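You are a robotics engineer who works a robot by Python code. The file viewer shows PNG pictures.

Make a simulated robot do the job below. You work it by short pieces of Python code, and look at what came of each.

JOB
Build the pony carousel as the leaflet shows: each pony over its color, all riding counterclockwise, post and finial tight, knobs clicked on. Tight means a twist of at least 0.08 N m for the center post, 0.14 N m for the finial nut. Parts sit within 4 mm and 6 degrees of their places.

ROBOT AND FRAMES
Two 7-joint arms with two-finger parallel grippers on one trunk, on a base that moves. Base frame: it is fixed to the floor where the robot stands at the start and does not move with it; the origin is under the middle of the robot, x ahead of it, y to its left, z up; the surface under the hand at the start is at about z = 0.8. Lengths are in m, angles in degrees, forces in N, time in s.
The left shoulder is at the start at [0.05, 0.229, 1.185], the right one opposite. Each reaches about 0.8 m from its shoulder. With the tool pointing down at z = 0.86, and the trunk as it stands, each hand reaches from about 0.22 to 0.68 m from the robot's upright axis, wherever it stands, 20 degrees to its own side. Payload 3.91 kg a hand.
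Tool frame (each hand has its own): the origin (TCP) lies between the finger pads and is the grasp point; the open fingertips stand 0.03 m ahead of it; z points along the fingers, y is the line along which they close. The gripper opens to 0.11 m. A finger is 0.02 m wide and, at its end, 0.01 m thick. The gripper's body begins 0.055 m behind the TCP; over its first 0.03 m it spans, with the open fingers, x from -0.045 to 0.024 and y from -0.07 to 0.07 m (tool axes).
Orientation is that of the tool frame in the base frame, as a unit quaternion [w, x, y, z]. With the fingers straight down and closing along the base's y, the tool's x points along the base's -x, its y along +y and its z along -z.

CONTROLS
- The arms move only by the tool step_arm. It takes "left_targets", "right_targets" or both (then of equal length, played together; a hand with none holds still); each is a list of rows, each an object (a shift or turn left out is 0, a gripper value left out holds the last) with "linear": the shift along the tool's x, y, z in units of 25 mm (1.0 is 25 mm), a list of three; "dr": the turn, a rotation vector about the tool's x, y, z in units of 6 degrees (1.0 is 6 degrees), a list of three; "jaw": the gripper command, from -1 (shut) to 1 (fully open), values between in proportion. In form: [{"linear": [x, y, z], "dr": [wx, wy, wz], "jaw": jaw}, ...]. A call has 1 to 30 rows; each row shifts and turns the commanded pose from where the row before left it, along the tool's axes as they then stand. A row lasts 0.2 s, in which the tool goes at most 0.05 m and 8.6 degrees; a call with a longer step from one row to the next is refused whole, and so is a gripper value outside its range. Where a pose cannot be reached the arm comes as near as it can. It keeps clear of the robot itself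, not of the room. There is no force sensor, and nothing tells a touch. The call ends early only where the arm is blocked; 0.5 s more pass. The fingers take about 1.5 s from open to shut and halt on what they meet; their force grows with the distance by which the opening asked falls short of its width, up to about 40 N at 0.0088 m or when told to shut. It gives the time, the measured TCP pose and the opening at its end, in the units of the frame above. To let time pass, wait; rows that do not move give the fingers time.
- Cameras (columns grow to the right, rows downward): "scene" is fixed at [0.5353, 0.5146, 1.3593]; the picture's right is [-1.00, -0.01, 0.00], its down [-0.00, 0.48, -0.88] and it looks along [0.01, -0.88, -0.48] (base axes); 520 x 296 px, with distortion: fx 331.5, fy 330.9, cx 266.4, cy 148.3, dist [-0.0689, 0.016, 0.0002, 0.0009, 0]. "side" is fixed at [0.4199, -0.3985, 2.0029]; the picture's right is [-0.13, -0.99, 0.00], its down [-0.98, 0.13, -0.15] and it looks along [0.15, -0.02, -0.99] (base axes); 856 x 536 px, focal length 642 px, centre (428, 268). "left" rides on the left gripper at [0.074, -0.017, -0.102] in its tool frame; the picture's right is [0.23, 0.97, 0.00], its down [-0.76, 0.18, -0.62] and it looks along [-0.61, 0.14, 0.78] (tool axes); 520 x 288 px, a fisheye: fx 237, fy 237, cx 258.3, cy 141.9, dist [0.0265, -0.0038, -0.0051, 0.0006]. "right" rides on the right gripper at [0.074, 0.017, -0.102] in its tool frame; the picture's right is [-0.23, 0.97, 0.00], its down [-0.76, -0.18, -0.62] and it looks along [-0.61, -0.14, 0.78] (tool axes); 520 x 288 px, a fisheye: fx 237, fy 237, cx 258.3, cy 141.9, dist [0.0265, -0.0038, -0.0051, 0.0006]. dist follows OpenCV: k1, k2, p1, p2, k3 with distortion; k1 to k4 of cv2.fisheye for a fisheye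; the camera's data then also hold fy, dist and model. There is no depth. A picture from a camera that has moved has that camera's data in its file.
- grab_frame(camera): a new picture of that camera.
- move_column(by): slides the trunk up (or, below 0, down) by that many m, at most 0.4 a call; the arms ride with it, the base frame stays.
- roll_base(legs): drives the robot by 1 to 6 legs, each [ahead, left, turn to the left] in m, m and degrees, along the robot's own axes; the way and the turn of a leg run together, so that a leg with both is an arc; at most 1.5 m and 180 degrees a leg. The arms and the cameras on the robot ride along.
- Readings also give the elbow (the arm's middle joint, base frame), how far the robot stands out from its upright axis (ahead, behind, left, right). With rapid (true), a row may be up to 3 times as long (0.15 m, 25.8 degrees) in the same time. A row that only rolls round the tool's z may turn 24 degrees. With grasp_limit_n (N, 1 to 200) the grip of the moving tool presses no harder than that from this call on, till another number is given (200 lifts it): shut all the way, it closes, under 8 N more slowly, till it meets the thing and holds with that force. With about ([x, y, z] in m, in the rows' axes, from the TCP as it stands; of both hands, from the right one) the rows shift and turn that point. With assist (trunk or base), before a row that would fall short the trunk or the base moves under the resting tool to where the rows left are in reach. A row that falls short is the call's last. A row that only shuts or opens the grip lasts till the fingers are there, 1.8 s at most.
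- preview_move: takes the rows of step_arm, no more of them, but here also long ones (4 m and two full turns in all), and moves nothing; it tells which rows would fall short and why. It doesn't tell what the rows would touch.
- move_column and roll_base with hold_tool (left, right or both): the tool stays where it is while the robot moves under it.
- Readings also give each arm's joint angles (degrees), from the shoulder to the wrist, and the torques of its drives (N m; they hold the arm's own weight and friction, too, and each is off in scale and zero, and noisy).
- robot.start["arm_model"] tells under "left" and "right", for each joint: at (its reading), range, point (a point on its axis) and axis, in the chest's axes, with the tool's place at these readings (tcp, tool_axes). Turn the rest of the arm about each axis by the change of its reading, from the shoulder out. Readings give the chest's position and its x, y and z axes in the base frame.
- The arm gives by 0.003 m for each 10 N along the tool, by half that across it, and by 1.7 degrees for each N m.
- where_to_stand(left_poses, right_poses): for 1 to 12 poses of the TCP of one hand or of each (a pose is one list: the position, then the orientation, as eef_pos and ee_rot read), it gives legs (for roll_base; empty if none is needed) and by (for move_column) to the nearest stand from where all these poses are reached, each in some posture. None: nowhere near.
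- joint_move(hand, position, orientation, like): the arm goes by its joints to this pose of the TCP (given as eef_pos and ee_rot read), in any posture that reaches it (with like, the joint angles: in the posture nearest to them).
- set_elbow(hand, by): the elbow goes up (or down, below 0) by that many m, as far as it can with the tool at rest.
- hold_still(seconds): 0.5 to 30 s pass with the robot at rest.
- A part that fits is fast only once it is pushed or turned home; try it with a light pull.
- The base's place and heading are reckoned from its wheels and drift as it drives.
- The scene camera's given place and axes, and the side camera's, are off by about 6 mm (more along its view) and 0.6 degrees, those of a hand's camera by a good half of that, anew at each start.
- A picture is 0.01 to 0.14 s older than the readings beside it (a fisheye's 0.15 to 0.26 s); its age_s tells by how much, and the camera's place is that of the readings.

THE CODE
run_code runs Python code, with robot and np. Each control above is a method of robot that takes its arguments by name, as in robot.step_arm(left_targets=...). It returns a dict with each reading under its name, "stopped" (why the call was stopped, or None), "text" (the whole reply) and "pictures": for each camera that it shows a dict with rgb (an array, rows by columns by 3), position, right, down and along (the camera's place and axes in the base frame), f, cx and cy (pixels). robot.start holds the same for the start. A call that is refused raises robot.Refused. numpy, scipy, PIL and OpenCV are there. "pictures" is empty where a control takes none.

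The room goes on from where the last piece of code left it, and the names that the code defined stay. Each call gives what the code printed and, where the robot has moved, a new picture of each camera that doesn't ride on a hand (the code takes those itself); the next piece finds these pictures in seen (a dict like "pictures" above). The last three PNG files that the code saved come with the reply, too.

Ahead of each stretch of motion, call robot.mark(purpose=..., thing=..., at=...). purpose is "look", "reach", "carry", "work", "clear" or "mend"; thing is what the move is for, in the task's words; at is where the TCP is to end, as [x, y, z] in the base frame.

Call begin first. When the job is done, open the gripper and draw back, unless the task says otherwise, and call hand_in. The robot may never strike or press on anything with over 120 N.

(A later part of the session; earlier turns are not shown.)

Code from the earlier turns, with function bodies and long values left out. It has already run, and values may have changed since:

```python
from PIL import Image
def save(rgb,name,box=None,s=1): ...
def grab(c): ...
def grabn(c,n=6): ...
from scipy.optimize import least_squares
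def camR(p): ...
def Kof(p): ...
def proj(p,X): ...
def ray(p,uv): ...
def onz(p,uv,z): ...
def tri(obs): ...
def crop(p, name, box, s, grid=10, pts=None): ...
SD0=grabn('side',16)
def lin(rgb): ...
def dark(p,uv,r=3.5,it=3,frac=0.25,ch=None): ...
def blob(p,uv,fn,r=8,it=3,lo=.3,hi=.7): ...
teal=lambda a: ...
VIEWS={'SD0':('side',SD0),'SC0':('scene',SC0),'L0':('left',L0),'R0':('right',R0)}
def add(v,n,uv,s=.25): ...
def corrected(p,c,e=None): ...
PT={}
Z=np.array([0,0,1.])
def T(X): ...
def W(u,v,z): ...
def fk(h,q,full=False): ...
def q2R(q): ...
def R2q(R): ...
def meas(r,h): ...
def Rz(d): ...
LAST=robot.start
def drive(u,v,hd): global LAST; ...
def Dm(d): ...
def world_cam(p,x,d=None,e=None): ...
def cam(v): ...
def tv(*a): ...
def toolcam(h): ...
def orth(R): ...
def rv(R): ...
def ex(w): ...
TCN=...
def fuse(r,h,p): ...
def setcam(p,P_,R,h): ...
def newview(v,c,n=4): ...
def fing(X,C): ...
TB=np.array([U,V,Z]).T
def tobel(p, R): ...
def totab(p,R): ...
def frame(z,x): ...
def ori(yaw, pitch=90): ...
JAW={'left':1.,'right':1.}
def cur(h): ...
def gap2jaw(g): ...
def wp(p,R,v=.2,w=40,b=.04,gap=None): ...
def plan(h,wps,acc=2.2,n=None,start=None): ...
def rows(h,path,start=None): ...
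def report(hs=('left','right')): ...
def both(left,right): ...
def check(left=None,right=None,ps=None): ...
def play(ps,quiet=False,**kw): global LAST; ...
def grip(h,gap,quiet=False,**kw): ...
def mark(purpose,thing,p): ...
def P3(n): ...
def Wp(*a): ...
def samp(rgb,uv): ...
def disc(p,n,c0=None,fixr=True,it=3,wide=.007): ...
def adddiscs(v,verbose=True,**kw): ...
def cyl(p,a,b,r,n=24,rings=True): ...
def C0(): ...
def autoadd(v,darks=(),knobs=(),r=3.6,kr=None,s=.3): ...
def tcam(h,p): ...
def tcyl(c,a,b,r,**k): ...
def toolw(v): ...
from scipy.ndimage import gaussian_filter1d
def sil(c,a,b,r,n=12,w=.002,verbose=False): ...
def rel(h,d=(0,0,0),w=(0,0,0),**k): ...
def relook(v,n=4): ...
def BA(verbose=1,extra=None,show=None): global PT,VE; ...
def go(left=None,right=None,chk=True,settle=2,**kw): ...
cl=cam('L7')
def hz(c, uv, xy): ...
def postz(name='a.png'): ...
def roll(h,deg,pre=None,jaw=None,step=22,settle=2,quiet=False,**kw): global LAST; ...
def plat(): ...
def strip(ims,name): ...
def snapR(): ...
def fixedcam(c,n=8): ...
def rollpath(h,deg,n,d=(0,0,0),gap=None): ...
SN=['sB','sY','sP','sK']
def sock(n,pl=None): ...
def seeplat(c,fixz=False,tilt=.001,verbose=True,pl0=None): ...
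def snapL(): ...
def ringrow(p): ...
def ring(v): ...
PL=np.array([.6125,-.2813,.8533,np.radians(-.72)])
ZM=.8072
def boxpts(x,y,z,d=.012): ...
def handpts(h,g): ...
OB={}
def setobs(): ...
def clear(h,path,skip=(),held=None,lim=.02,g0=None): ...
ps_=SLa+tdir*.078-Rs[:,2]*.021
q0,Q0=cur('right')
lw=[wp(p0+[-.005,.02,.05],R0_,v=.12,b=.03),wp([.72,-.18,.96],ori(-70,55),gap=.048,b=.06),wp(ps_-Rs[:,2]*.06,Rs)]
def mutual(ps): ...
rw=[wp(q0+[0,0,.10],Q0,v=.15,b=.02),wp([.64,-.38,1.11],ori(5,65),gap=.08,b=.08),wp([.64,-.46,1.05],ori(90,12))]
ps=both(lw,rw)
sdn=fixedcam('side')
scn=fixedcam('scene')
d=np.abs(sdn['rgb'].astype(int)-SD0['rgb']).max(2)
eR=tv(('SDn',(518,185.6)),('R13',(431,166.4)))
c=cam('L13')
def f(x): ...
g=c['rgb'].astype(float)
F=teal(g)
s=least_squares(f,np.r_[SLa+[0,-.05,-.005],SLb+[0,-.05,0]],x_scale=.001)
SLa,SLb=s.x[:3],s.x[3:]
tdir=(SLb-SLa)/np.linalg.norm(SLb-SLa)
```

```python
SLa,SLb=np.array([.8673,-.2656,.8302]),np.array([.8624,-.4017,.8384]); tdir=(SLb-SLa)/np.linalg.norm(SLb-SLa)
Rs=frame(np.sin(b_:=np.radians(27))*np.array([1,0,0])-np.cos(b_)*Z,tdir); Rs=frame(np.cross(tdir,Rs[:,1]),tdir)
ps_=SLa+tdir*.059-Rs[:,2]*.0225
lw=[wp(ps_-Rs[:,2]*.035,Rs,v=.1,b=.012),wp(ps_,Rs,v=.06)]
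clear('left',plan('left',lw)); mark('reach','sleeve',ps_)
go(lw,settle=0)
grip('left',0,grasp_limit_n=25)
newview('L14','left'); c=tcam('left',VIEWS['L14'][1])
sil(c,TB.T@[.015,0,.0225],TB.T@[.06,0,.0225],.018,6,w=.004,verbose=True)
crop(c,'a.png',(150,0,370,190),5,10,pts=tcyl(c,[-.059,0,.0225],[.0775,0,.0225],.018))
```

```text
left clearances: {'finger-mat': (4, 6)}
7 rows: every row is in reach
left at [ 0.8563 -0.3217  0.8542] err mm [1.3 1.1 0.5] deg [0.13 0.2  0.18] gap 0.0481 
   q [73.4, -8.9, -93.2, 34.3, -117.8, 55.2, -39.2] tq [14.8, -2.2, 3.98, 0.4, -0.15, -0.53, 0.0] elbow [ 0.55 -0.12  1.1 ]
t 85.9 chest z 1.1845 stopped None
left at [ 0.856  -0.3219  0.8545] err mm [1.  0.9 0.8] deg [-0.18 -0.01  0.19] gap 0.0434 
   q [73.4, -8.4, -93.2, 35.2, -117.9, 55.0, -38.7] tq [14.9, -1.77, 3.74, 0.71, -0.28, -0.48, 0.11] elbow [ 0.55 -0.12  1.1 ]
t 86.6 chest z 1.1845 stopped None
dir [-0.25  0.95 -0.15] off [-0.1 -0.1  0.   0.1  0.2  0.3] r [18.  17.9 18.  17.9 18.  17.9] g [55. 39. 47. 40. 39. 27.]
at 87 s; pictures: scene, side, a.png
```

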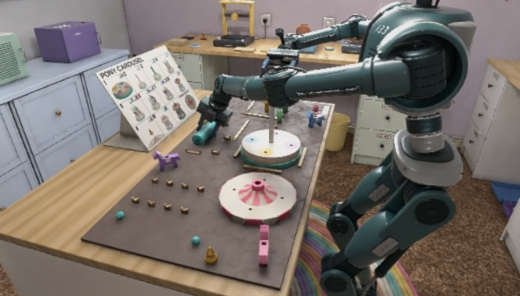

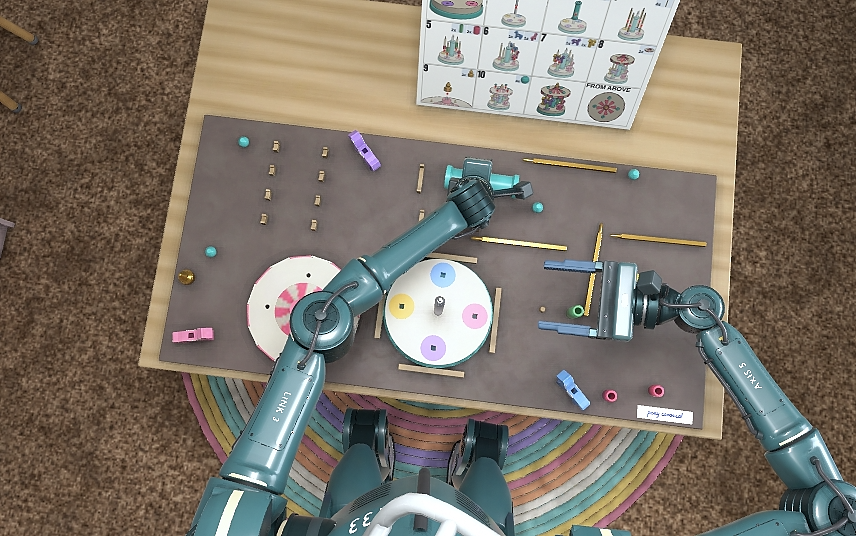

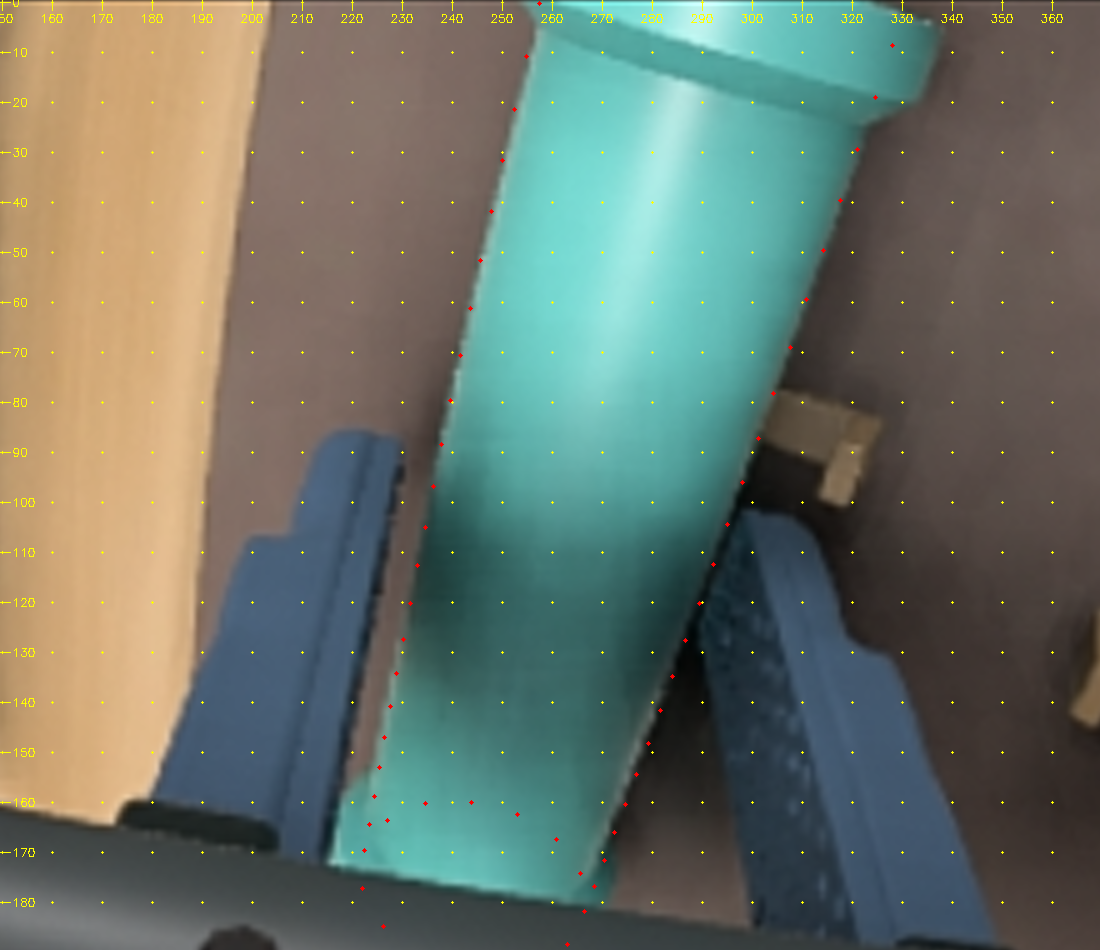

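```python
def wait(s=.5):
    global LAST
    LAST=robot.hold_still(seconds=s)
wait(.6); report(['left'])
newview('L14','left'); c=tcam('left',VIEWS['L14'][1])
sil(c,TB.T@[.015,0,.0225],TB.T@[.06,0,.0225],.018,6,w=.004,verbose=True)
crop(c,'a.png',(150,0,370,190),4,10,pts=tcyl(c,[-.059,0,.0225],[.0775,0,.0225],.018))
```

```text
left at [ 0.8559 -0.322   0.8544] err mm [0.9 0.9 0.7] deg [-0.16  0.    0.12] gap 0.0429 
   q [73.4, -8.4, -93.2, 35.2, -117.9, 55.0, -38.7] tq [14.99, -1.85, 3.64, 0.39, -0.17, -0.35, 0.11] elbow [ 0.55 -0.12  1.1 ]
t 87.2 chest z 1.1845 stopped None
dir [-0.25  0.95 -0.15] off [-0.2 -0.2 -0.   0.1  0.2  0.3] r [18.  17.8 17.9 17.9 17.9 17.9] g [52. 38. 49. 39. 36. 25.]
at 87 s; pictures: scene, side, a.png
```

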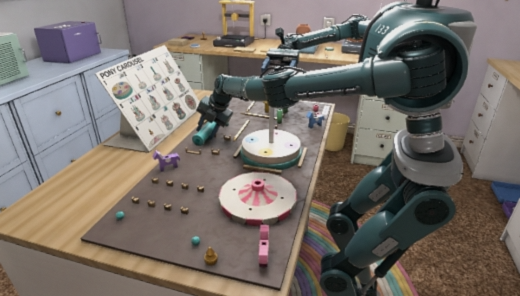

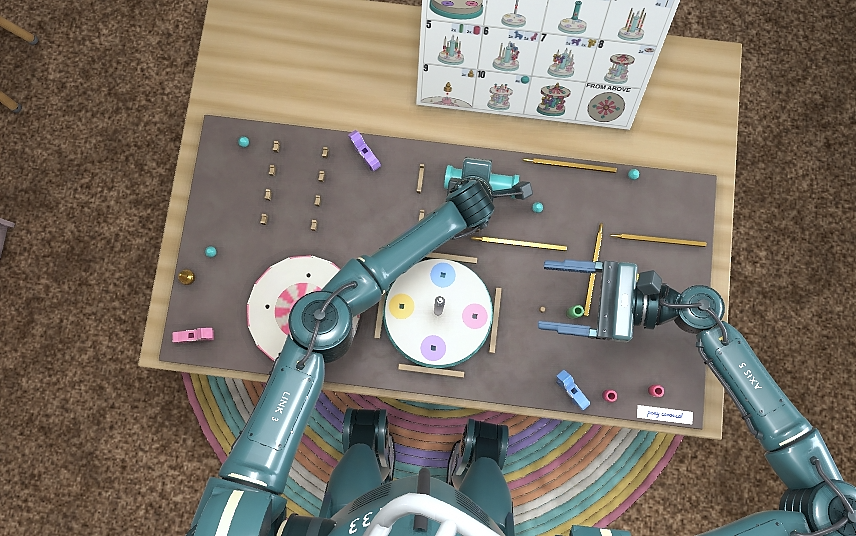

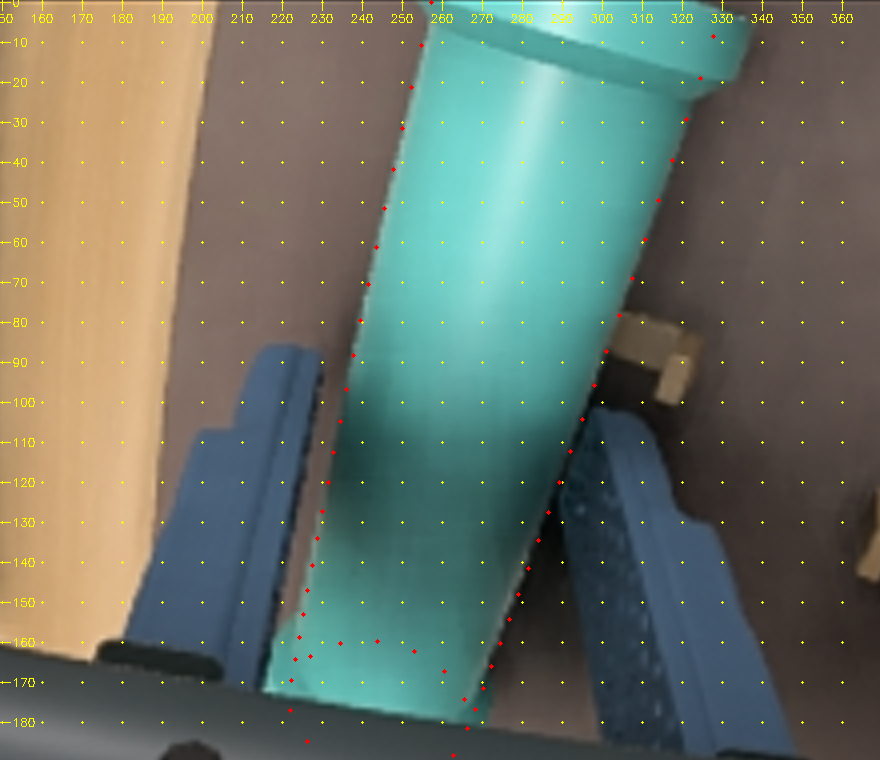

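```python
RL=ori(-62,0); pl_=PL[:3]+[0,0,.194+.059+.008]-RL@[0,0,.022]
p0,R0_=cur('left')
def tube(x0,x1,z,r): return np.array([[x,r*np.cos(a),z+r*np.sin(a)] for x in np.linspace(x0,x1,12) for a in np.linspace(0,6.283,12,endpoint=False)])
mark('carry','sleeve',pl_)
go([wp(p0+[-.01,0,.04],R0_,v=.1)],settle=0,quiet=True,chk=False)
c=tcam('left',grabn('left',2)); s,o=sil(c,TB.T@[.015,0,.0225],TB.T@[.06,0,.0225],.018,6,w=.004,verbose=True); print(LAST['left_finger_gap'])
assert abs(o[:,2].mean()-.018)<.0006
lw=[wp([.79,-.29,1.0],ori(-70,45),b=.06),wp([.68,-.27,1.13],ori(-64,8),b=.04),wp(pl_,RL,v=.12)]
clear('left',plan('left',lw),held=tube(-.059,.078,.022,.022)); mutual({'left':plan('left',lw)})
go(lw)
newview('L15','left');newview('R15','right'); scn=fixedcam('scene'); sdn=fixedcam('side')
a=PL[:3]+[0,0,.202]; b=a+[0,0,.137]
for c in(scn,cam('L15')): sil(c,a+[0,0,.015],b-[0,0,.015],.018,8,w=.004,verbose=True)
crop(cam('R15'),'a.png',(160,0,300,80),8,10,pts=np.r_[cyl(cam('R15'),a,a+[0,0,.008],.0215,2),cyl(cam('R15'),PL[:3],PL[:3]+[0,0,.194],.003)])
crop(sdn,'b.png',(410,265,470,325),12,10,pts=cyl(sdn,b-[0,0,.001],b,.0215,2))
```

```text
dir [-0.25  0.95 -0.15] off [-0.1 -0.1  1.8  0.1  0.2  0.3] r [18.  17.9 19.8 17.9 18.  18. ] g [27. 37. 50. 40. 34. 23.]
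0.0429
left clearances: {'held-post': (11, 15)}
hands apart 98 at row 0
17 rows: every row is in reach
left at [ 0.6028 -0.2623  1.1145] err mm [ 0.6 -0.4  0.2] deg [0.21 0.08 0.02] gap 0.0429 
   q [35.6, 48.0, -46.9, 135.4, -133.0, 22.0, 15.7] tq [8.25, 2.87, 5.19, 2.55, -0.02, -1.19, -0.01] elbow [0.39 0.16 1.02]
t 92.4 chest z 1.1858 stopped None
dir [-0.97 -0.24  0.  ] off [ 0.1  0.  -1.9  1.4  0.6 -0.9  0.8 -1.3] r [15.1 16.8 18.6 19.7 18.4 16.8 18.7 16.3] g [ 5.  6.  3. 58. 36. 21. 20. 19.]
dir [-0.95 -0.32  0.  ] off [-1.5 -1.1 -0.9 -0.  -0.3 -0.4 -0.   0.9] r [17.6 17.4 17.4 18.3 17.1 17.9 17.7 18.5] g [19. 32. 48. 69. 27. 40. 34. 41.]
at 92 s; pictures: scene, side, a.png, b.png
```

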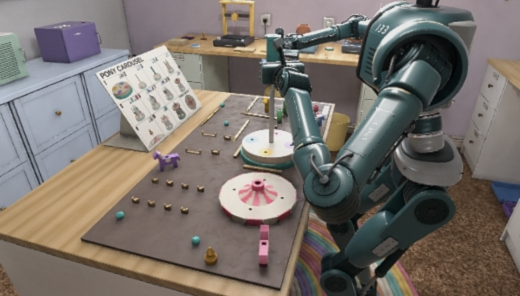

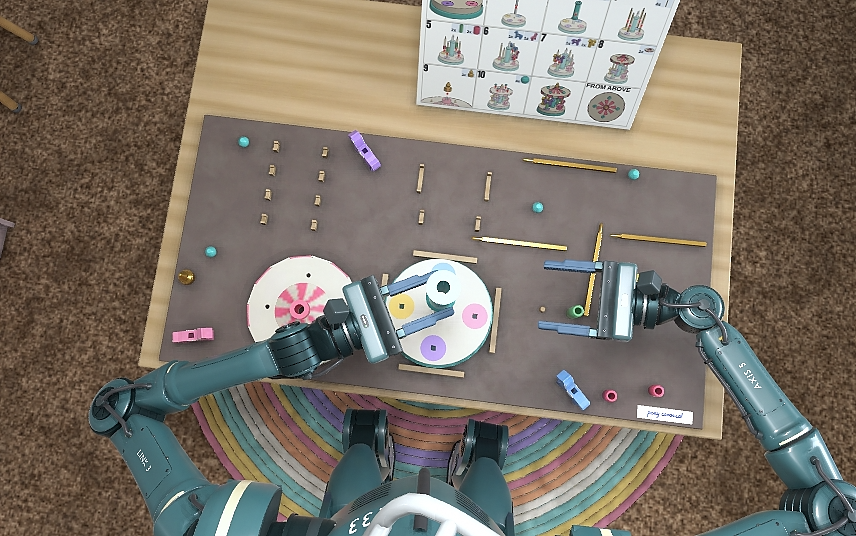

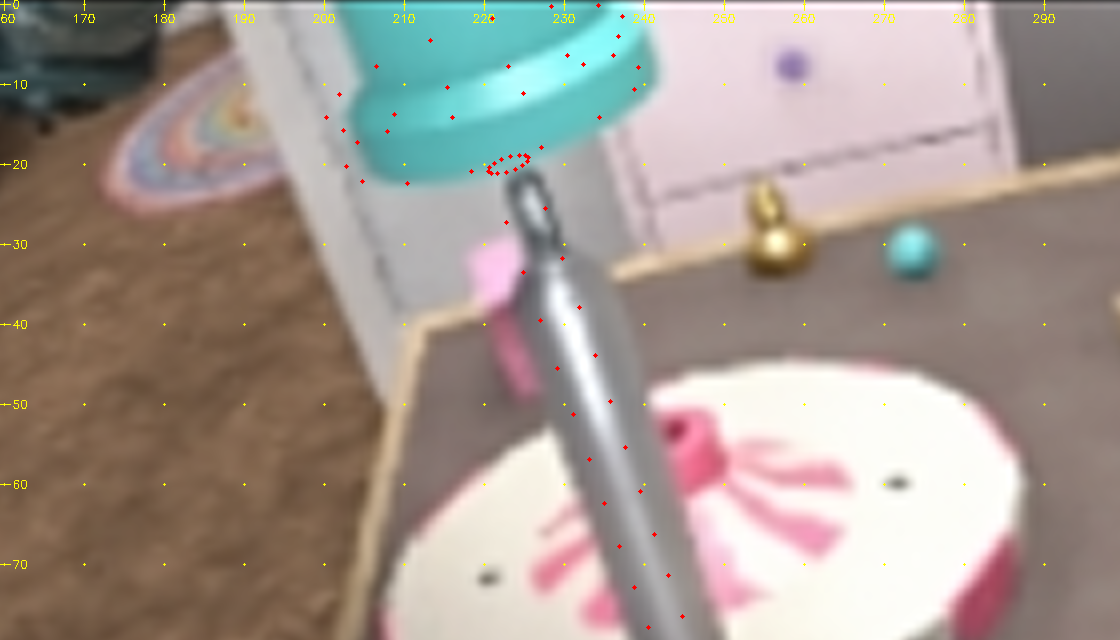

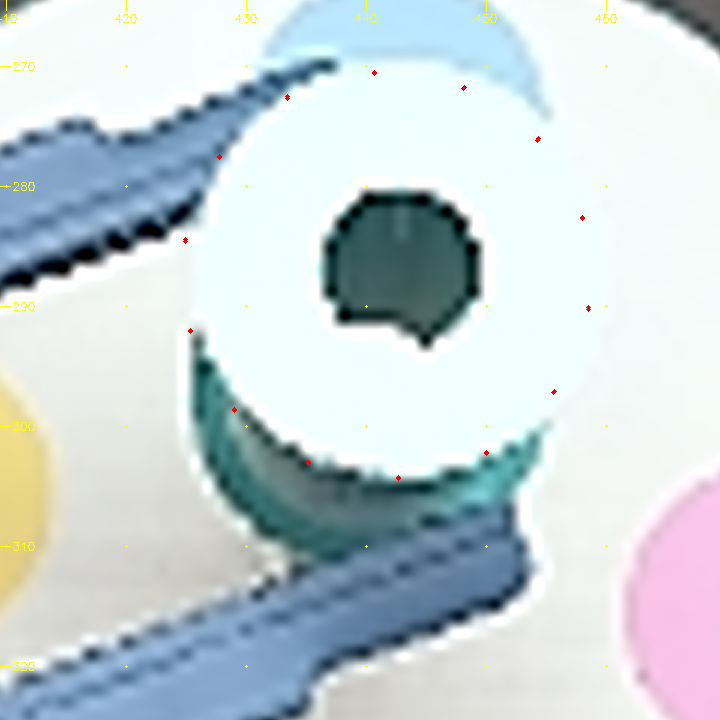

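```python
mark('carry','sleeve',cur('left')[0]+[0,0,-.2])
go([rel('left',(-.0003,.0003,-.05),v=.05)],settle=0,chk=False)
e=totab(*meas(LAST,'left'))[0]-cur('left')[0]
assert abs(e[2])<.003
lw=[rel('left',(0,0,-.13),v=.09,b=0.01),rel('left',(0,0,-.149),v=.03)]
clear('left',plan('left',lw),skip=['post'])
go(lw)
newview('R15','right'); pl=seeplat(cam('R15')); c=cam('R15')
crop(c,'a.png',(200,20,330,180),6,10,pts=np.r_[cyl(c,pl[:3],pl[:3]+[0,0,.008],.0215,2),cyl(c,pl[:3]+[0,0,.129],pl[:3]+[0,0,.137],.0215,2)])
```

```text
left at [ 0.6019 -0.2612  1.065 ] err mm [0.  0.4 0.7] deg [ 0.28  0.23 -0.11] gap 0.0429 
   q [29.7, 48.8, -50.7, 132.0, -135.0, 14.4, 9.9] tq [7.79, 2.17, 5.5, 3.63, -0.08, -1.08, 0.05] elbow [0.37 0.16 1.  ]
t 94.0 chest z 1.1858 stopped None
left clearances: {'body-base': (10, 11)}
12 rows: every row is in reach
left at [ 0.6037 -0.2615  0.9148] err mm [ 1.9  0.1 -0.5] deg [-0.04  0.11  0.13] gap 0.0429 
   q [27.8, 47.2, -71.0, 112.1, -138.1, -11.5, 0.0] tq [7.03, 2.05, 4.79, 4.85, -0.13, -0.95, -0.05] elbow [0.36 0.15 0.99]
t 96.9 chest z 1.1858 stopped None
plat [ 0.6131 -0.2798  0.8535] turn -0.81 d mm [0.6 1.5 0.2] sd [0.3 0.5 0.6] ['sB', 'sP', 'sK'] cost 0.4
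at 97 s; pictures: scene, side, a.png
```

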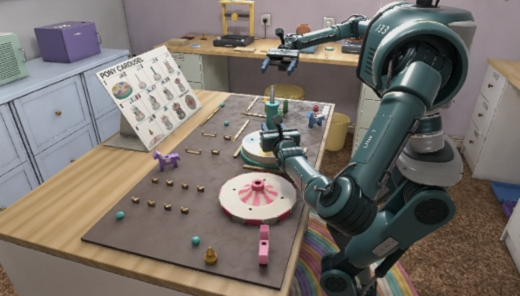

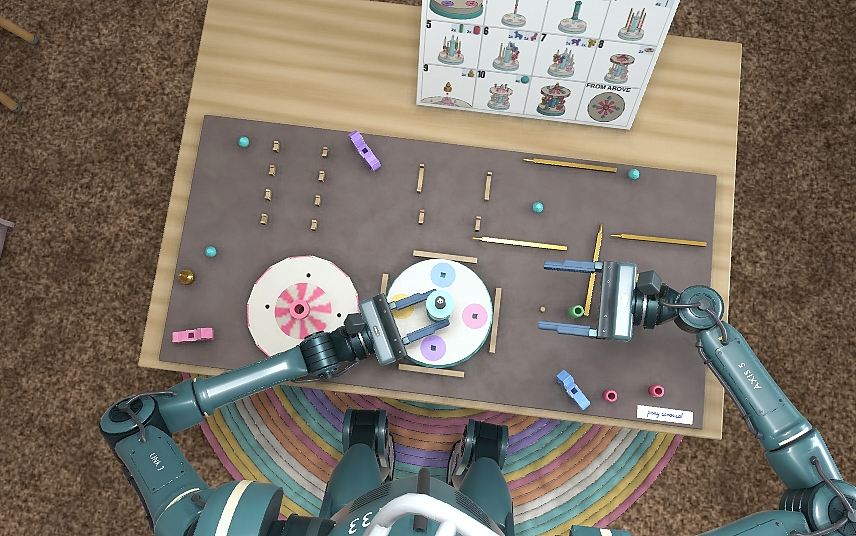

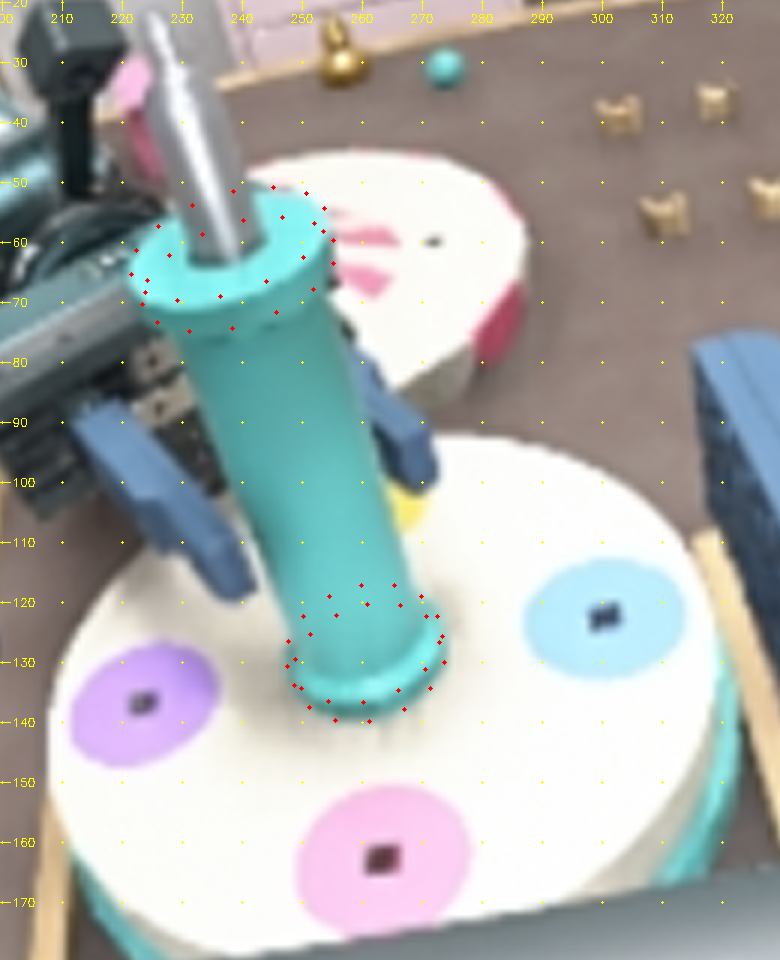

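```python
sd=cam('SD0'); ZP=ZM+.0037
POLE={}
for n,t_,b_ in(('p1',(471,237.5),(566.3,247.8)),('p2',(522.5,159),(616.3,170)),('p3',(601.3,222.6),(585.8,315.2)),('p4',(609.6,235),(706,243.8))):
    t_,b_=T(onz(sd,t_,ZP)[0]),T(onz(sd,b_,ZP)[0]); POLE[n]=(b_,t_); print(n,b_.round(4),t_.round(4),np.linalg.norm(t_-b_).round(4))
print('mat',T(PT['m1']),'knees',T(onz(sd,[(365,410),(485,422)],.5)).round(3))
def stand():
    p,R=totab(np.array(LAST['chest position']),np.array(LAST['chest axes']).T); return p[0],p[1],np.degrees(np.arctan2(R[1,0],R[0,0]))
print(stand())
def virt(h,poses,st):
    """would this hand reach these poses in turn if the robot stood at st?"""
    u,v,a=stand(); R=Rz(a-st[2]); o=[(R@(np.array(p)-[st[0],st[1],0])+[u,v,0],R@Q,JAW[h]) for p,Q in poses]
    return robot.preview_move(**{h+'_targets':rows(h,o)})['text']
def polepose(n,s=.10):
    b_,t_=POLE[n]; d=(t_-b_)/np.linalg.norm(t_-b_); R=frame([0,0,-1],d); p=b_+d*s; p[2]=ZM+.031; return p,R
def inspose(n,yaw,up=0,s=.10):
    R=ori(yaw,0); return sock(n)+[0,0,s+up]-R@[0,0,.027],R
for st in[stand(),(.21,-.2,-10),(.21,-.16,-10),(.2,-.16,-20),(.2,-.10,-20),(.15,-.2,0)]:
    print(np.round(st,2),virt('right',[([.55,-.3,1.08],ori(30,10)),inspose('sY',0,.03),inspose('sY',0,-.025)],st)[:260])
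for st in[stand(),(.19,-.40,40),(.21,-.36,30)]:
    for n,s_ in(('p1','sB'),('p4','sP'),('p3','sK'),('p2','sK')):
        p,R=polepose(n); print(np.round(st,2),n,virt('right',[(p+[0,0,.08],R),(p,R),(p+[0,0,.08],R),inspose(s_,90,.03),inspose(s_,90,-.025)],st)[:200])
```

```text
p1 [ 0.7637 -0.507   0.8109] [ 0.7615 -0.3271  0.8109] 0.1799
p2 [ 0.9263 -0.5886  0.8109] [ 0.9263 -0.4081  0.8109] 0.1804
p3 [ 0.6418 -0.554   0.8109] [ 0.82   -0.5683  0.8109] 0.1788
p4 [ 0.8032 -0.767   0.8109] [ 0.798  -0.5858  0.8109] 0.1813
mat [0.46454697 0.2161038  0.80746901] knees [[ 0.399 -0.145  0.5  ]
 [ 0.406 -0.42   0.5  ]]
(np.float64(0.21094814787571284), np.float64(-0.28992052846699906), np.float64(0.8788486087794485))
[ 0.21 -0.29  0.88] right hand would fall short: row 1, 2 (row 1: joint 4 at its end (1 is at the shoulder); short by 0.072 m and 24.0 degrees; the last pose is in reach with the trunk moved by -0.05 m; with assist the robot looks for a place from which the rows are in reach)
[  0.21  -0.2  -10.  ] right hand would fall short: row 1, 2 (row 1: joint 4 at its end (1 is at the shoulder); short by 0.043 m and 13.0 degrees; another posture of the arm reaches the last pose; with assist the robot looks for a place from which the rows are in reach)
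[  0.21  -0.16 -10.  ] right hand would fall short: row 1, 2 (row 1: joint 4 at its end (1 is at the shoulder); short by 0.03 m and 12.0 degrees; another posture of the arm reaches the last pose; with assist the robot looks for a place from which the rows are in reach)
[  0.2   -0.16 -20.  ] every row is in reach
[  0.2  -0.1 -20. ] every row is in reach
[ 0.15 -0.2   0.  ] right hand would fall short: row 1, 2 (row 1: joint 4 at its end (1 is at the shoulder); short by 0.015 m and 10.0 degrees; another posture of the arm reaches the last pose; with assist the robot looks for a place from which the rows are in reach)
[ 0.21 -0.29  0.88] p1 every row is in reach
[ 0.21 -0.29  0.88] p4 every row is in reach
[ 0.21 -0.29  0.88] p3 every row is in reach
[ 0.21 -0.29  0.88] p2 right hand would fall short: row 1, 2, 3, 4 (row 1: joint 4 at its end (1 is at the shoulder); short by 0.06 m and 15.0 degrees; another posture of the arm reaches the last pose; with assist the robot
[ 0.19 -0.4  40.  ] p1 every row is in reach
[ 0.19 -0.4  40.  ] p4 every row is in reach
[ 0.19 -0.4  40.  ] p3 every row is in reach
[ 0.19 -0.4  40.  ] p2 every row is in reach
[ 0.21 -0.36 30.  ] p1 every row is in reach
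[ 0.21 -0.36 30.  ] p4 every row is in reach
[ 0.21 -0.36 30.  ] p3 every row is in reach
[ 0.21 -0.36 30.  ] p2 every row is in reach
at 97 s; pictures: scene, side
```

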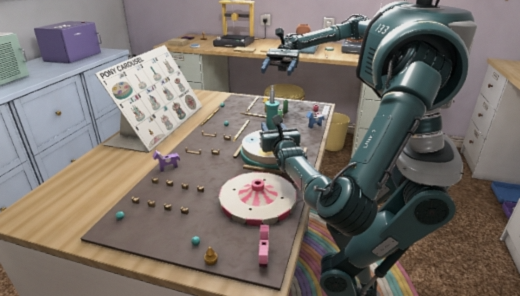

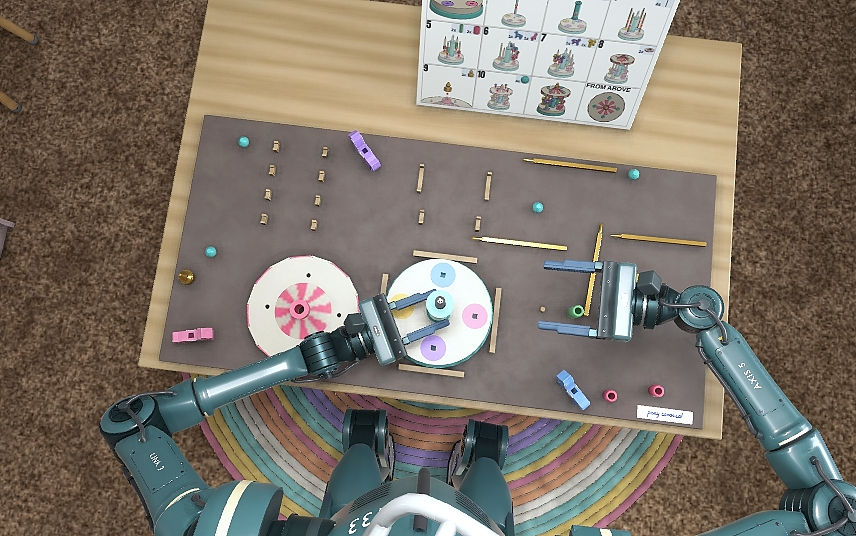

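```python
mark('carry','sleeve',cur('left')[0]+[0,0,-.002])
go([rel('left',(0,0,-.002),v=.02)],chk=False,settle=0,quiet=True)
grip('left',.062,quiet=True)
OB['sleeve']=(PL[0],PL[1],.022,.85,PL[2]+.137)
p0,R0_=cur('left'); RO=ori(-50,6); po=np.array([.462,-.10,1.015])-RO@TCN['left'][0]
lw=[wp(p0+R0_@[.008,0,-.055],R0_,v=.12,b=.02),wp(po,RO,gap=.11)]
S=.115; pp,Rp=polepose('p1',S)
rw=[wp([.74,-.42,.97],ori(90,70),gap=.028,b=.06),wp(pp+[0,0,.04],Rp)]
ps=both(lw,rw); clear('left',ps['left']); clear('right',ps['right']); mutual(ps); print(po)
mark('reach','pole',pp)
go(lw,rw)
newview('L16','left');newview('R16','right'); seeplat(cam('L16')); seeplat(cam('R16'))
c=cam('R16'); b_,t_=POLE['p1']; d=(t_-b_)/np.linalg.norm(t_-b_)
def bar(c,a,b,w,x,n=14):
    a,b=np.array(a),np.array(b); d=(b-a)/np.linalg.norm(b-a); x=np.array(x,float); x-=d*(x@d); x/=np.linalg.norm(x); y=np.cross(d,x)
    return proj(c,Wp(*[a+(b-a)*f+w/2*(i*x+j*y) for f in np.linspace(0,1,n) for i in(1,-1) for j in(1,-1)]))
crop(c,'a.png',(200,0,320,190),6,10,pts=np.r_[bar(c,b_,b_+d*.16,.0075,[0,0,1]),proj(c,TB@t_)])
crop(cam('L16'),'b.png',(0,0,520,200),3,20,pts=proj(cam('L16'),Wp(*[sock(n) for n in SN])))
```

```text
left clearances: {'finger-sleeve': (9, 1), 'body-base': (8, 0)}
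right clearances: {}
hands apart 179 at row 2
[ 0.50881392 -0.18301583  0.93054457]
13 rows: every row is in reach
left at [ 0.5087 -0.1833  0.9305] err mm [-0.1 -0.3 -0. ] deg [-0.02 -0.11 -0.28] gap 0.1095 
   q [-23.4, 54.0, -29.5, 135.0, -126.6, -1.3, -26.5] tq [1.73, 4.26, 2.65, 4.94, 0.0, -1.04, 0.05] elbow [0.19 0.18 1.  ]
right at [ 0.7621 -0.3888  0.8753] err mm [-0.2  3.1 -2.9] deg [-0.18  0.14 -0.1 ] gap 0.0284 
   q [91.4, 16.8, -116.8, 67.9, -78.1, 66.4, -41.5] tq [17.92, 0.55, 6.38, -0.79, 0.03, 0.02, 0.04] elbow [ 0.57 -0.59  1.18]
t 101.1 chest z 1.1854 stopped None
plat [ 0.6129 -0.2816  0.8539] turn -0.76 d mm [ 0.4 -0.3  0.6] sd [0.2 0.2 0.3] ['sB', 'sY', 'sP', 'sK'] cost 0.9
plat [ 0.6141 -0.2805  0.8521] turn -0.94 d mm [ 1.6  0.8 -1.2] sd [0.4 0.1 0.3] ['sB', 'sK'] cost 0.1
at 101 s; pictures: scene, side, a.png, b.png
```

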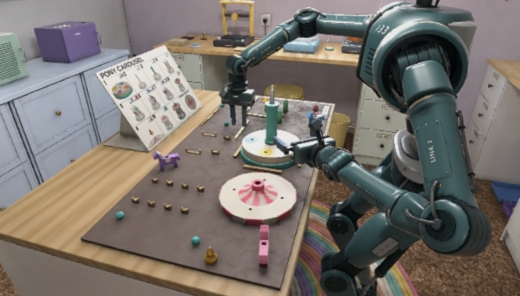

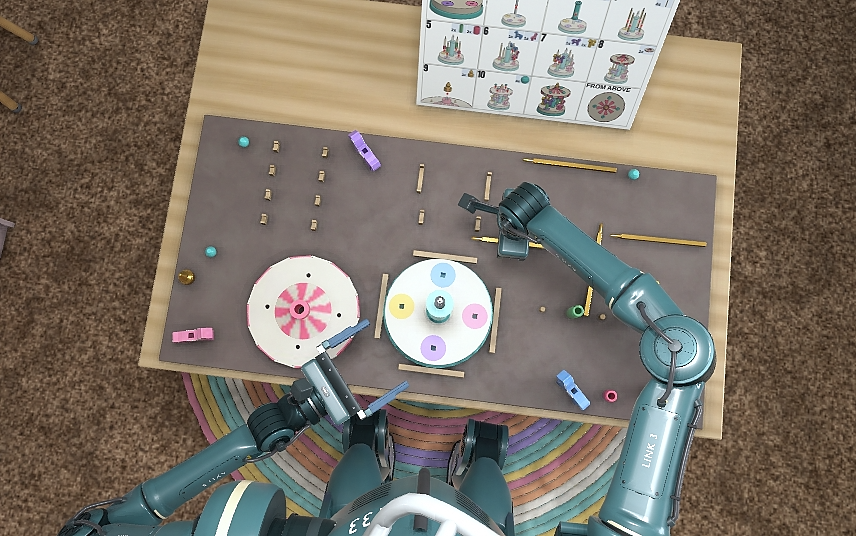

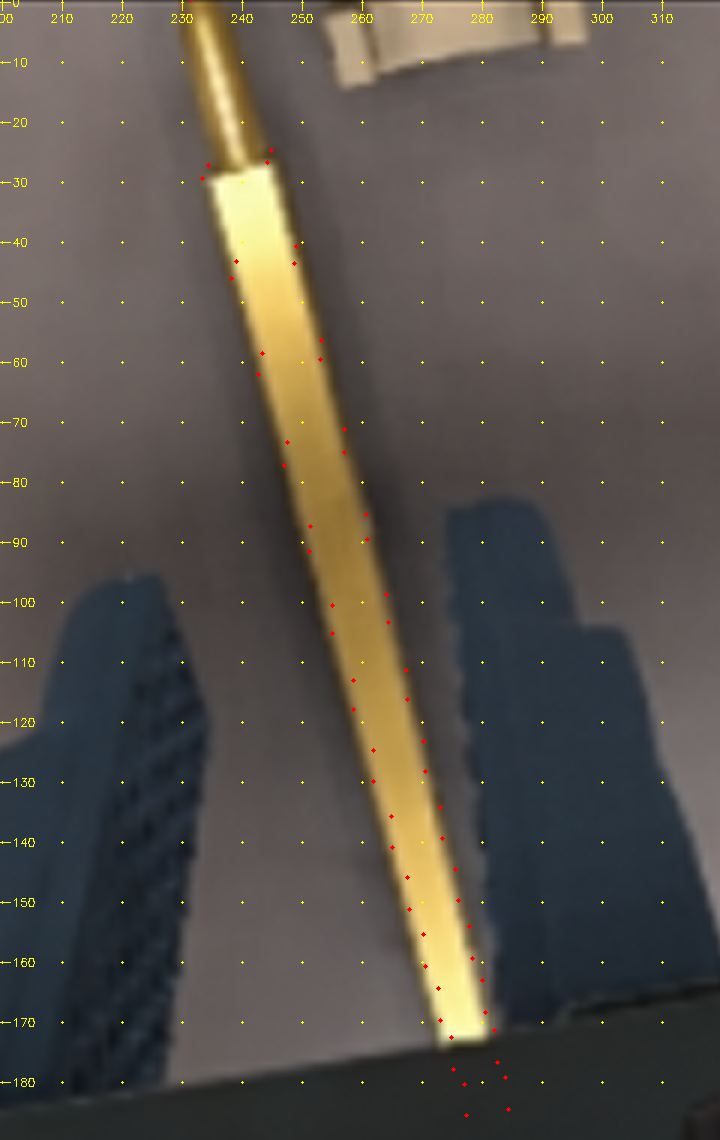

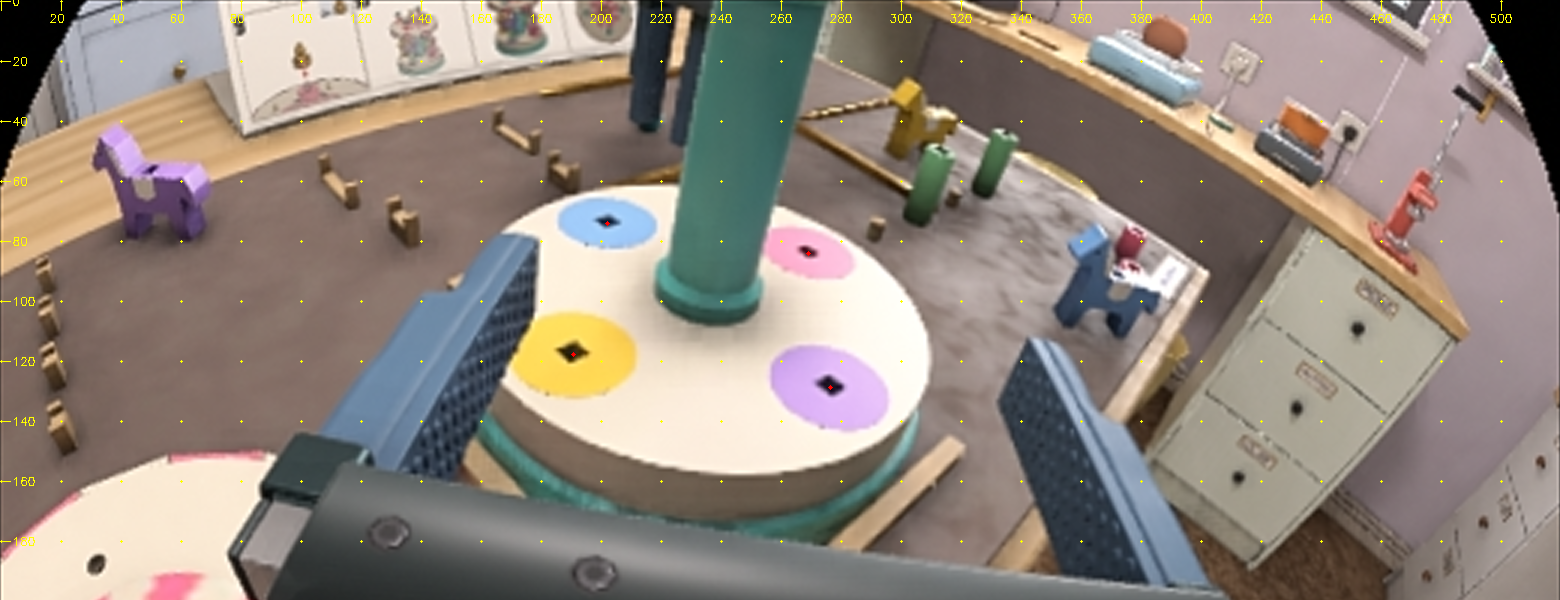

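```python
def poses(h,v=None):
    r=LAST; C=np.array(r['chest axes']).T; c=np.array(r['chest position']); o={'cmd':cur(h)[0],'read':totab(*meas(r,h))[0],'fk':totab(C@fk(h,r[h+'_joint angles'])[0]+c,np.eye(3))[0]}
    if v:
        p=VIEWS[v][1]; o['cam']=totab(p['raw'][0]-p['tool'][1]@TCN[h][0],np.eye(3))[0]
    print(h,{k:((x-o['cmd'])*1e3).round(1).tolist() for k,x in o.items() if k!='cmd'},o['cmd'].round(4)); return o
poses('right','R16'); poses('left','L16')
def gold(a): return (a[...,0]-a[...,2])
def fitpole(c,b_,t_,s0=.05,s1=.155,z=None,verbose=True):
    d=(t_-b_)/np.linalg.norm(t_-b_); nrm=np.cross([0,0,1],d); o=[]; top=np.array([0,0,(z or ZM+.007)-b_[2]])
    for s in np.linspace(s0,s1,22):
        ts=np.linspace(-.009,.009,91); X=b_+d*s+top+nrm*ts[:,None]; Sx=samp(c['rgb'],proj(c,Wp(*X))); f=gold(Sx)
        if Sx.min()<0 or f.max()<45: continue
        w=np.clip((f-np.median(np.r_[f[:8],f[-8:]]))/(np.percentile(f,80)-np.median(np.r_[f[:8],f[-8:]])),0,1); w=np.clip((w-.3)/.4,0,1)
        o.append([s,(w*ts).sum()/w.sum(),w.sum()*.0002])
    o=np.array(o); k=np.abs(o[:,2]-np.median(o[:,2]))<.0008; a=np.polyfit(o[k,0],o[k,1],1)
    if verbose: print('n',k.sum(),'width',np.median(o[:,2]).round(4),'off',(np.polyval(a,[0,.115,.18])*1e3).round(1),'rms',(np.std(o[k,1]-np.polyval(a,o[k,0]))*1e3).round(2))
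    b2=b_+nrm*a[1]; d2=d+nrm*a[0]; d2/=np.linalg.norm(d2)
    # shoulder along the pole
    ss=np.linspace(.15,.172,111); wd=[gold(samp(c['rgb'],proj(c,Wp(*[b2+top+d2*s+nrm*k*.0031 for s in ss])))) for k in(1,-1)]
    g=-gaussian_filter1d(np.mean(wd,0),3,order=1); sh=ss[g.argmax()]
    if verbose: print('shoulder at',sh.round(4))
    return b2,d2,sh
c=cam('R16'); b2,d2,sh=fitpole(c,*POLE['p1']); print(b2,d2); print(T(toolw('R16')[0]))
fitpole(cam('SD0'),*POLE['p1'],s0=.01);
```

```text
right {'read': [-0.2, 3.1, -2.9], 'fk': [0.6, 1.4, -1.6], 'cam': [-0.4, 0.5, -2.2]} [ 0.7623 -0.392   0.8782]
left {'read': [-0.1, -0.3, -0.0], 'fk': [1.5, -0.9, 0.0], 'cam': [-0.0, -0.8, -1.1]} [ 0.5088 -0.183   0.9305]
n 22 width 0.008 off [ 0.8 -0.2 -0.7] rms 0.03
shoulder at 0.1606
[ 0.76285728 -0.50698745  0.8109    ] [-0.00357961  0.99999359  0.        ]
[ 0.76205595 -0.38964325  0.87550382]
n 4 width 0.0097 off [ 1.6 -0.1 -1. ] rms 0.21
shoulder at 0.1528
at 101 s; pictures: none, as the robot has not moved
```

```python
mark('reach','pole',pp)
go(right=[rel('right',(.0003,-.001,-.030),(0,0,-.4),v=.08,b=.005),rel('right',(.0003,-.001,-.0385),(0,0,-.4),v=.03)],chk=False,settle=1)
grip('right',0,grasp_limit_n=200)
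newview('R17','right'); poses('right','R17'); seeplat(cam('R17'))
def inhand(h,p,name='a.png',z=.0265,s=S):
    c=tcam(h,p); a,b=TB.T@[-s,0,z],TB.T@[.16-s,0,z]
    crop(c,name,(195,0,315,190),5,10,pts=np.r_[bar(c,a,b,.008,TB.T@[0,0,1]),proj(c,[.18-s,0,z])]); return c
inhand('right',VIEWS['R17'][1]);
```

```text
right at [ 0.7611 -0.3929  0.8391] err mm [-1.4  0.1 -0.6] deg [-0.34  0.12 -0.11] gap 0.0284 
   q [87.2, 15.5, -117.7, 64.7, -79.7, 63.5, -41.9] tq [16.78, 0.99, 5.87, -0.66, -0.02, -0.02, -0.02] elbow [ 0.57 -0.58  1.16]
t 102.4 chest z 1.1854 stopped None
right at [ 0.7611 -0.3932  0.8391] err mm [-1.5 -0.3 -0.6] deg [-0.18  0.14 -0.11] gap 0.007 
   q [87.2, 15.6, -117.7, 64.7, -79.7, 63.4, -41.9] tq [17.29, 0.1, 6.09, -0.6, 0.07, 0.02, 0.01] elbow [ 0.57 -0.58  1.16]
t 103.2 chest z 1.1854 stopped None
right {'read': [-1.5, -0.3, -0.6], 'fk': [-0.4, -0.0, -0.3], 'cam': [-0.4, -1.6, 0.4]} [ 0.7626 -0.393   0.8397]
plat [ 0.6141 -0.2828  0.8535] turn -0.79 d mm [ 1.6 -1.5  0.2] sd [0.4 0.1 0.3] ['sB', 'sK'] cost 0.0
at 103 s; pictures: scene, side, a.png
```

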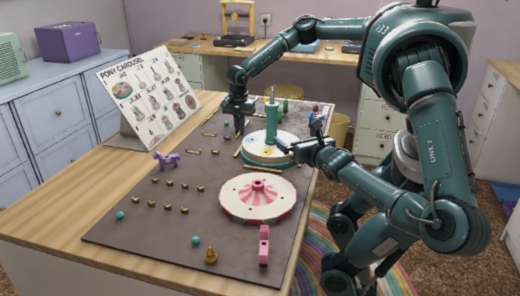

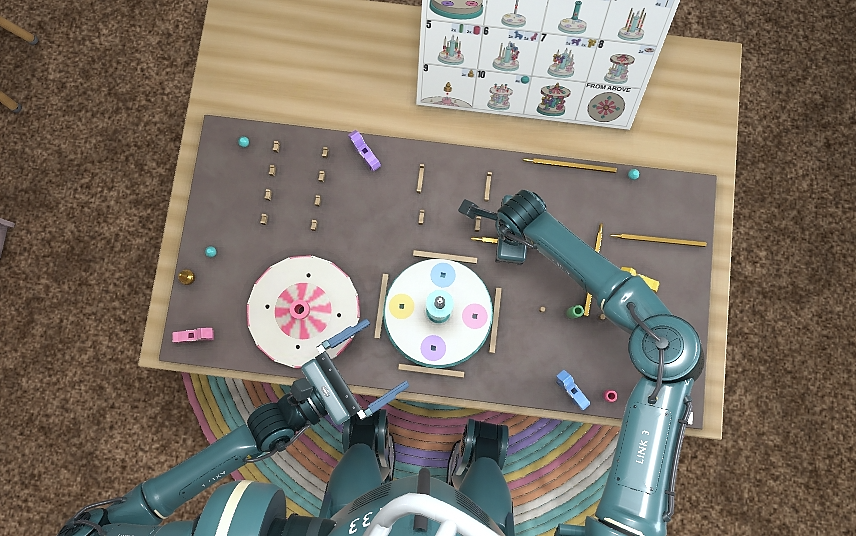

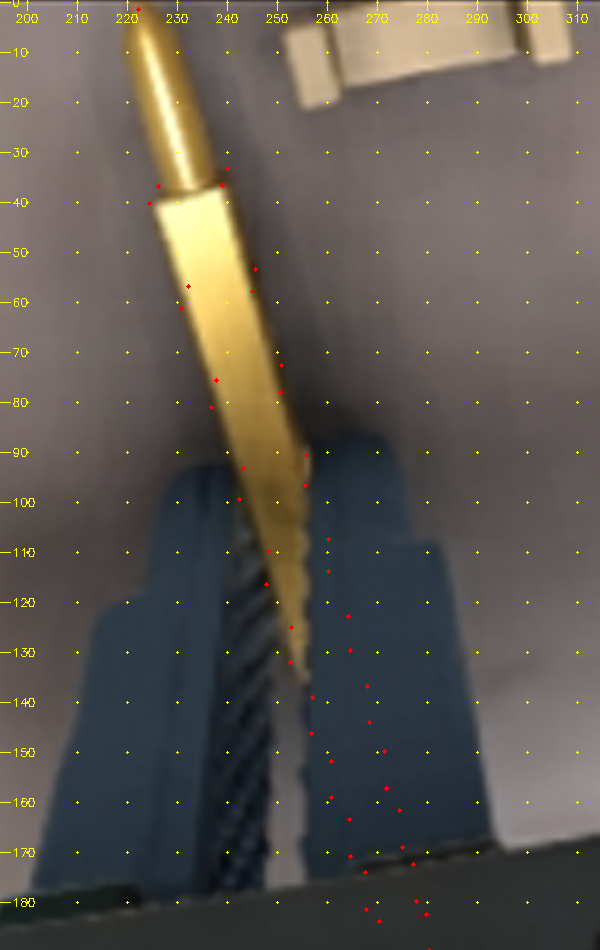

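```python
PL=np.array([.6127,-.2814,.8537,np.radians(-.76)])
def polepts(s,z): return boxpts((-s,.18-s),(-.004,.004),(z-.004,z+.004),.01)
def ins(n,yaw,up,s,z):
    R=ori(yaw+np.degrees(PL[3]),0); return sock(n)+[0,0,s+up]-R@[0,0,z],R
s_,z_=.1145,.0275
pi_,Ri=ins('sB',90,.010,s_,z_); p0,R0_=cur('right')
rw=[wp(p0+[0,0,.06],R0_,v=.12,b=.03),wp([.72,-.36,.985],ori(90,40),b=.05),wp(pi_+[0,0,.02],Ri,b=.015),wp(pi_,Ri,v=.06)]
ps=both(None,rw); clear('right',ps['right'],held=polepts(s_,z_)); mutual(ps)
mark('carry','pole',pi_)
go(right=rw)
newview('R18','right'); poses('right','R18'); inhand('right',VIEWS['R18'][1],z=z_)
def views():
    global cl,scn,sdn
    cl=cam('Lo') if 0 else None
    newview('Lo','left',5); cl=cam('Lo'); scn=fixedcam('scene',10); sdn=fixedcam('side',10)
    return [seeplat(c,f,verbose=True) for c,f in((cl,False),(scn,True),(sdn,True))]
def showins(n,up,pls,name='b.png',w=12):
    ims=[]
    for c,pl,W_ in zip((cl,scn,sdn),pls,(20,12,20)):
        pl=PL if pl is None else pl; k=sock(n,pl); u,v=proj(c,TB@(k+[0,0,.012]))[0].round().astype(int); x=Rz(np.degrees(pl[3]))@[1,0,0]
        ims.append(crop(c,None,(u-W_,v-W_,u+W_,v+W_),500/(2*W_),5,pts=np.r_[bar(c,k+[0,0,up],k+[0,0,up+.16],.008,x,9),proj(c,TB@k),proj(c,TB@(k+[0,0,up+.18]))]))
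    strip(ims,name)
pls=views(); showins('sB',.010,pls)
```

```text
right clearances: {'finger-mat': (4, 0), 'held-mat': (3, 0), 'held-base': (10, 17)}
hands apart 153 at row 17
18 rows: every row is in reach
right at [ 0.6788 -0.3095  0.9757] err mm [ 0.6  0.3 -2.5] deg [0.   0.   0.05] gap 0.0069 
   q [46.3, 39.3, -65.3, 89.0, -26.3, 44.6, -98.6] tq [13.5, 2.37, 7.21, 3.55, 0.49, 0.11, 0.07] elbow [ 0.46 -0.7   1.02]
t 107.5 chest z 1.1869 stopped None
right {'read': [0.6, 0.3, -2.5], 'fk': [0.0, 0.2, -1.1], 'cam': [0.7, -0.4, -2.0]} [ 0.6782 -0.3098  0.9782]
plat [ 0.6128 -0.2812  0.854 ] turn -0.61 d mm [0.1 0.2 0.3] sd [0.2 0.3 0.3] ['sB', 'sY', 'sP', 'sK'] cost 0.4
plat [ 0.6132 -0.2811  0.8537] turn -0.27 d mm [0.5 0.3 0. ] sd [0.9 2.2 0. ] ['sB', 'sY'] cost 0.1
plat [ 0.6129 -0.2812  0.8537] turn -0.71 d mm [0.2 0.2 0. ] sd [1.1 1.1 0. ] ['sB', 'sY', 'sP', 'sK'] cost 0.2
at 108 s; pictures: scene, side, a.png, b.png
```

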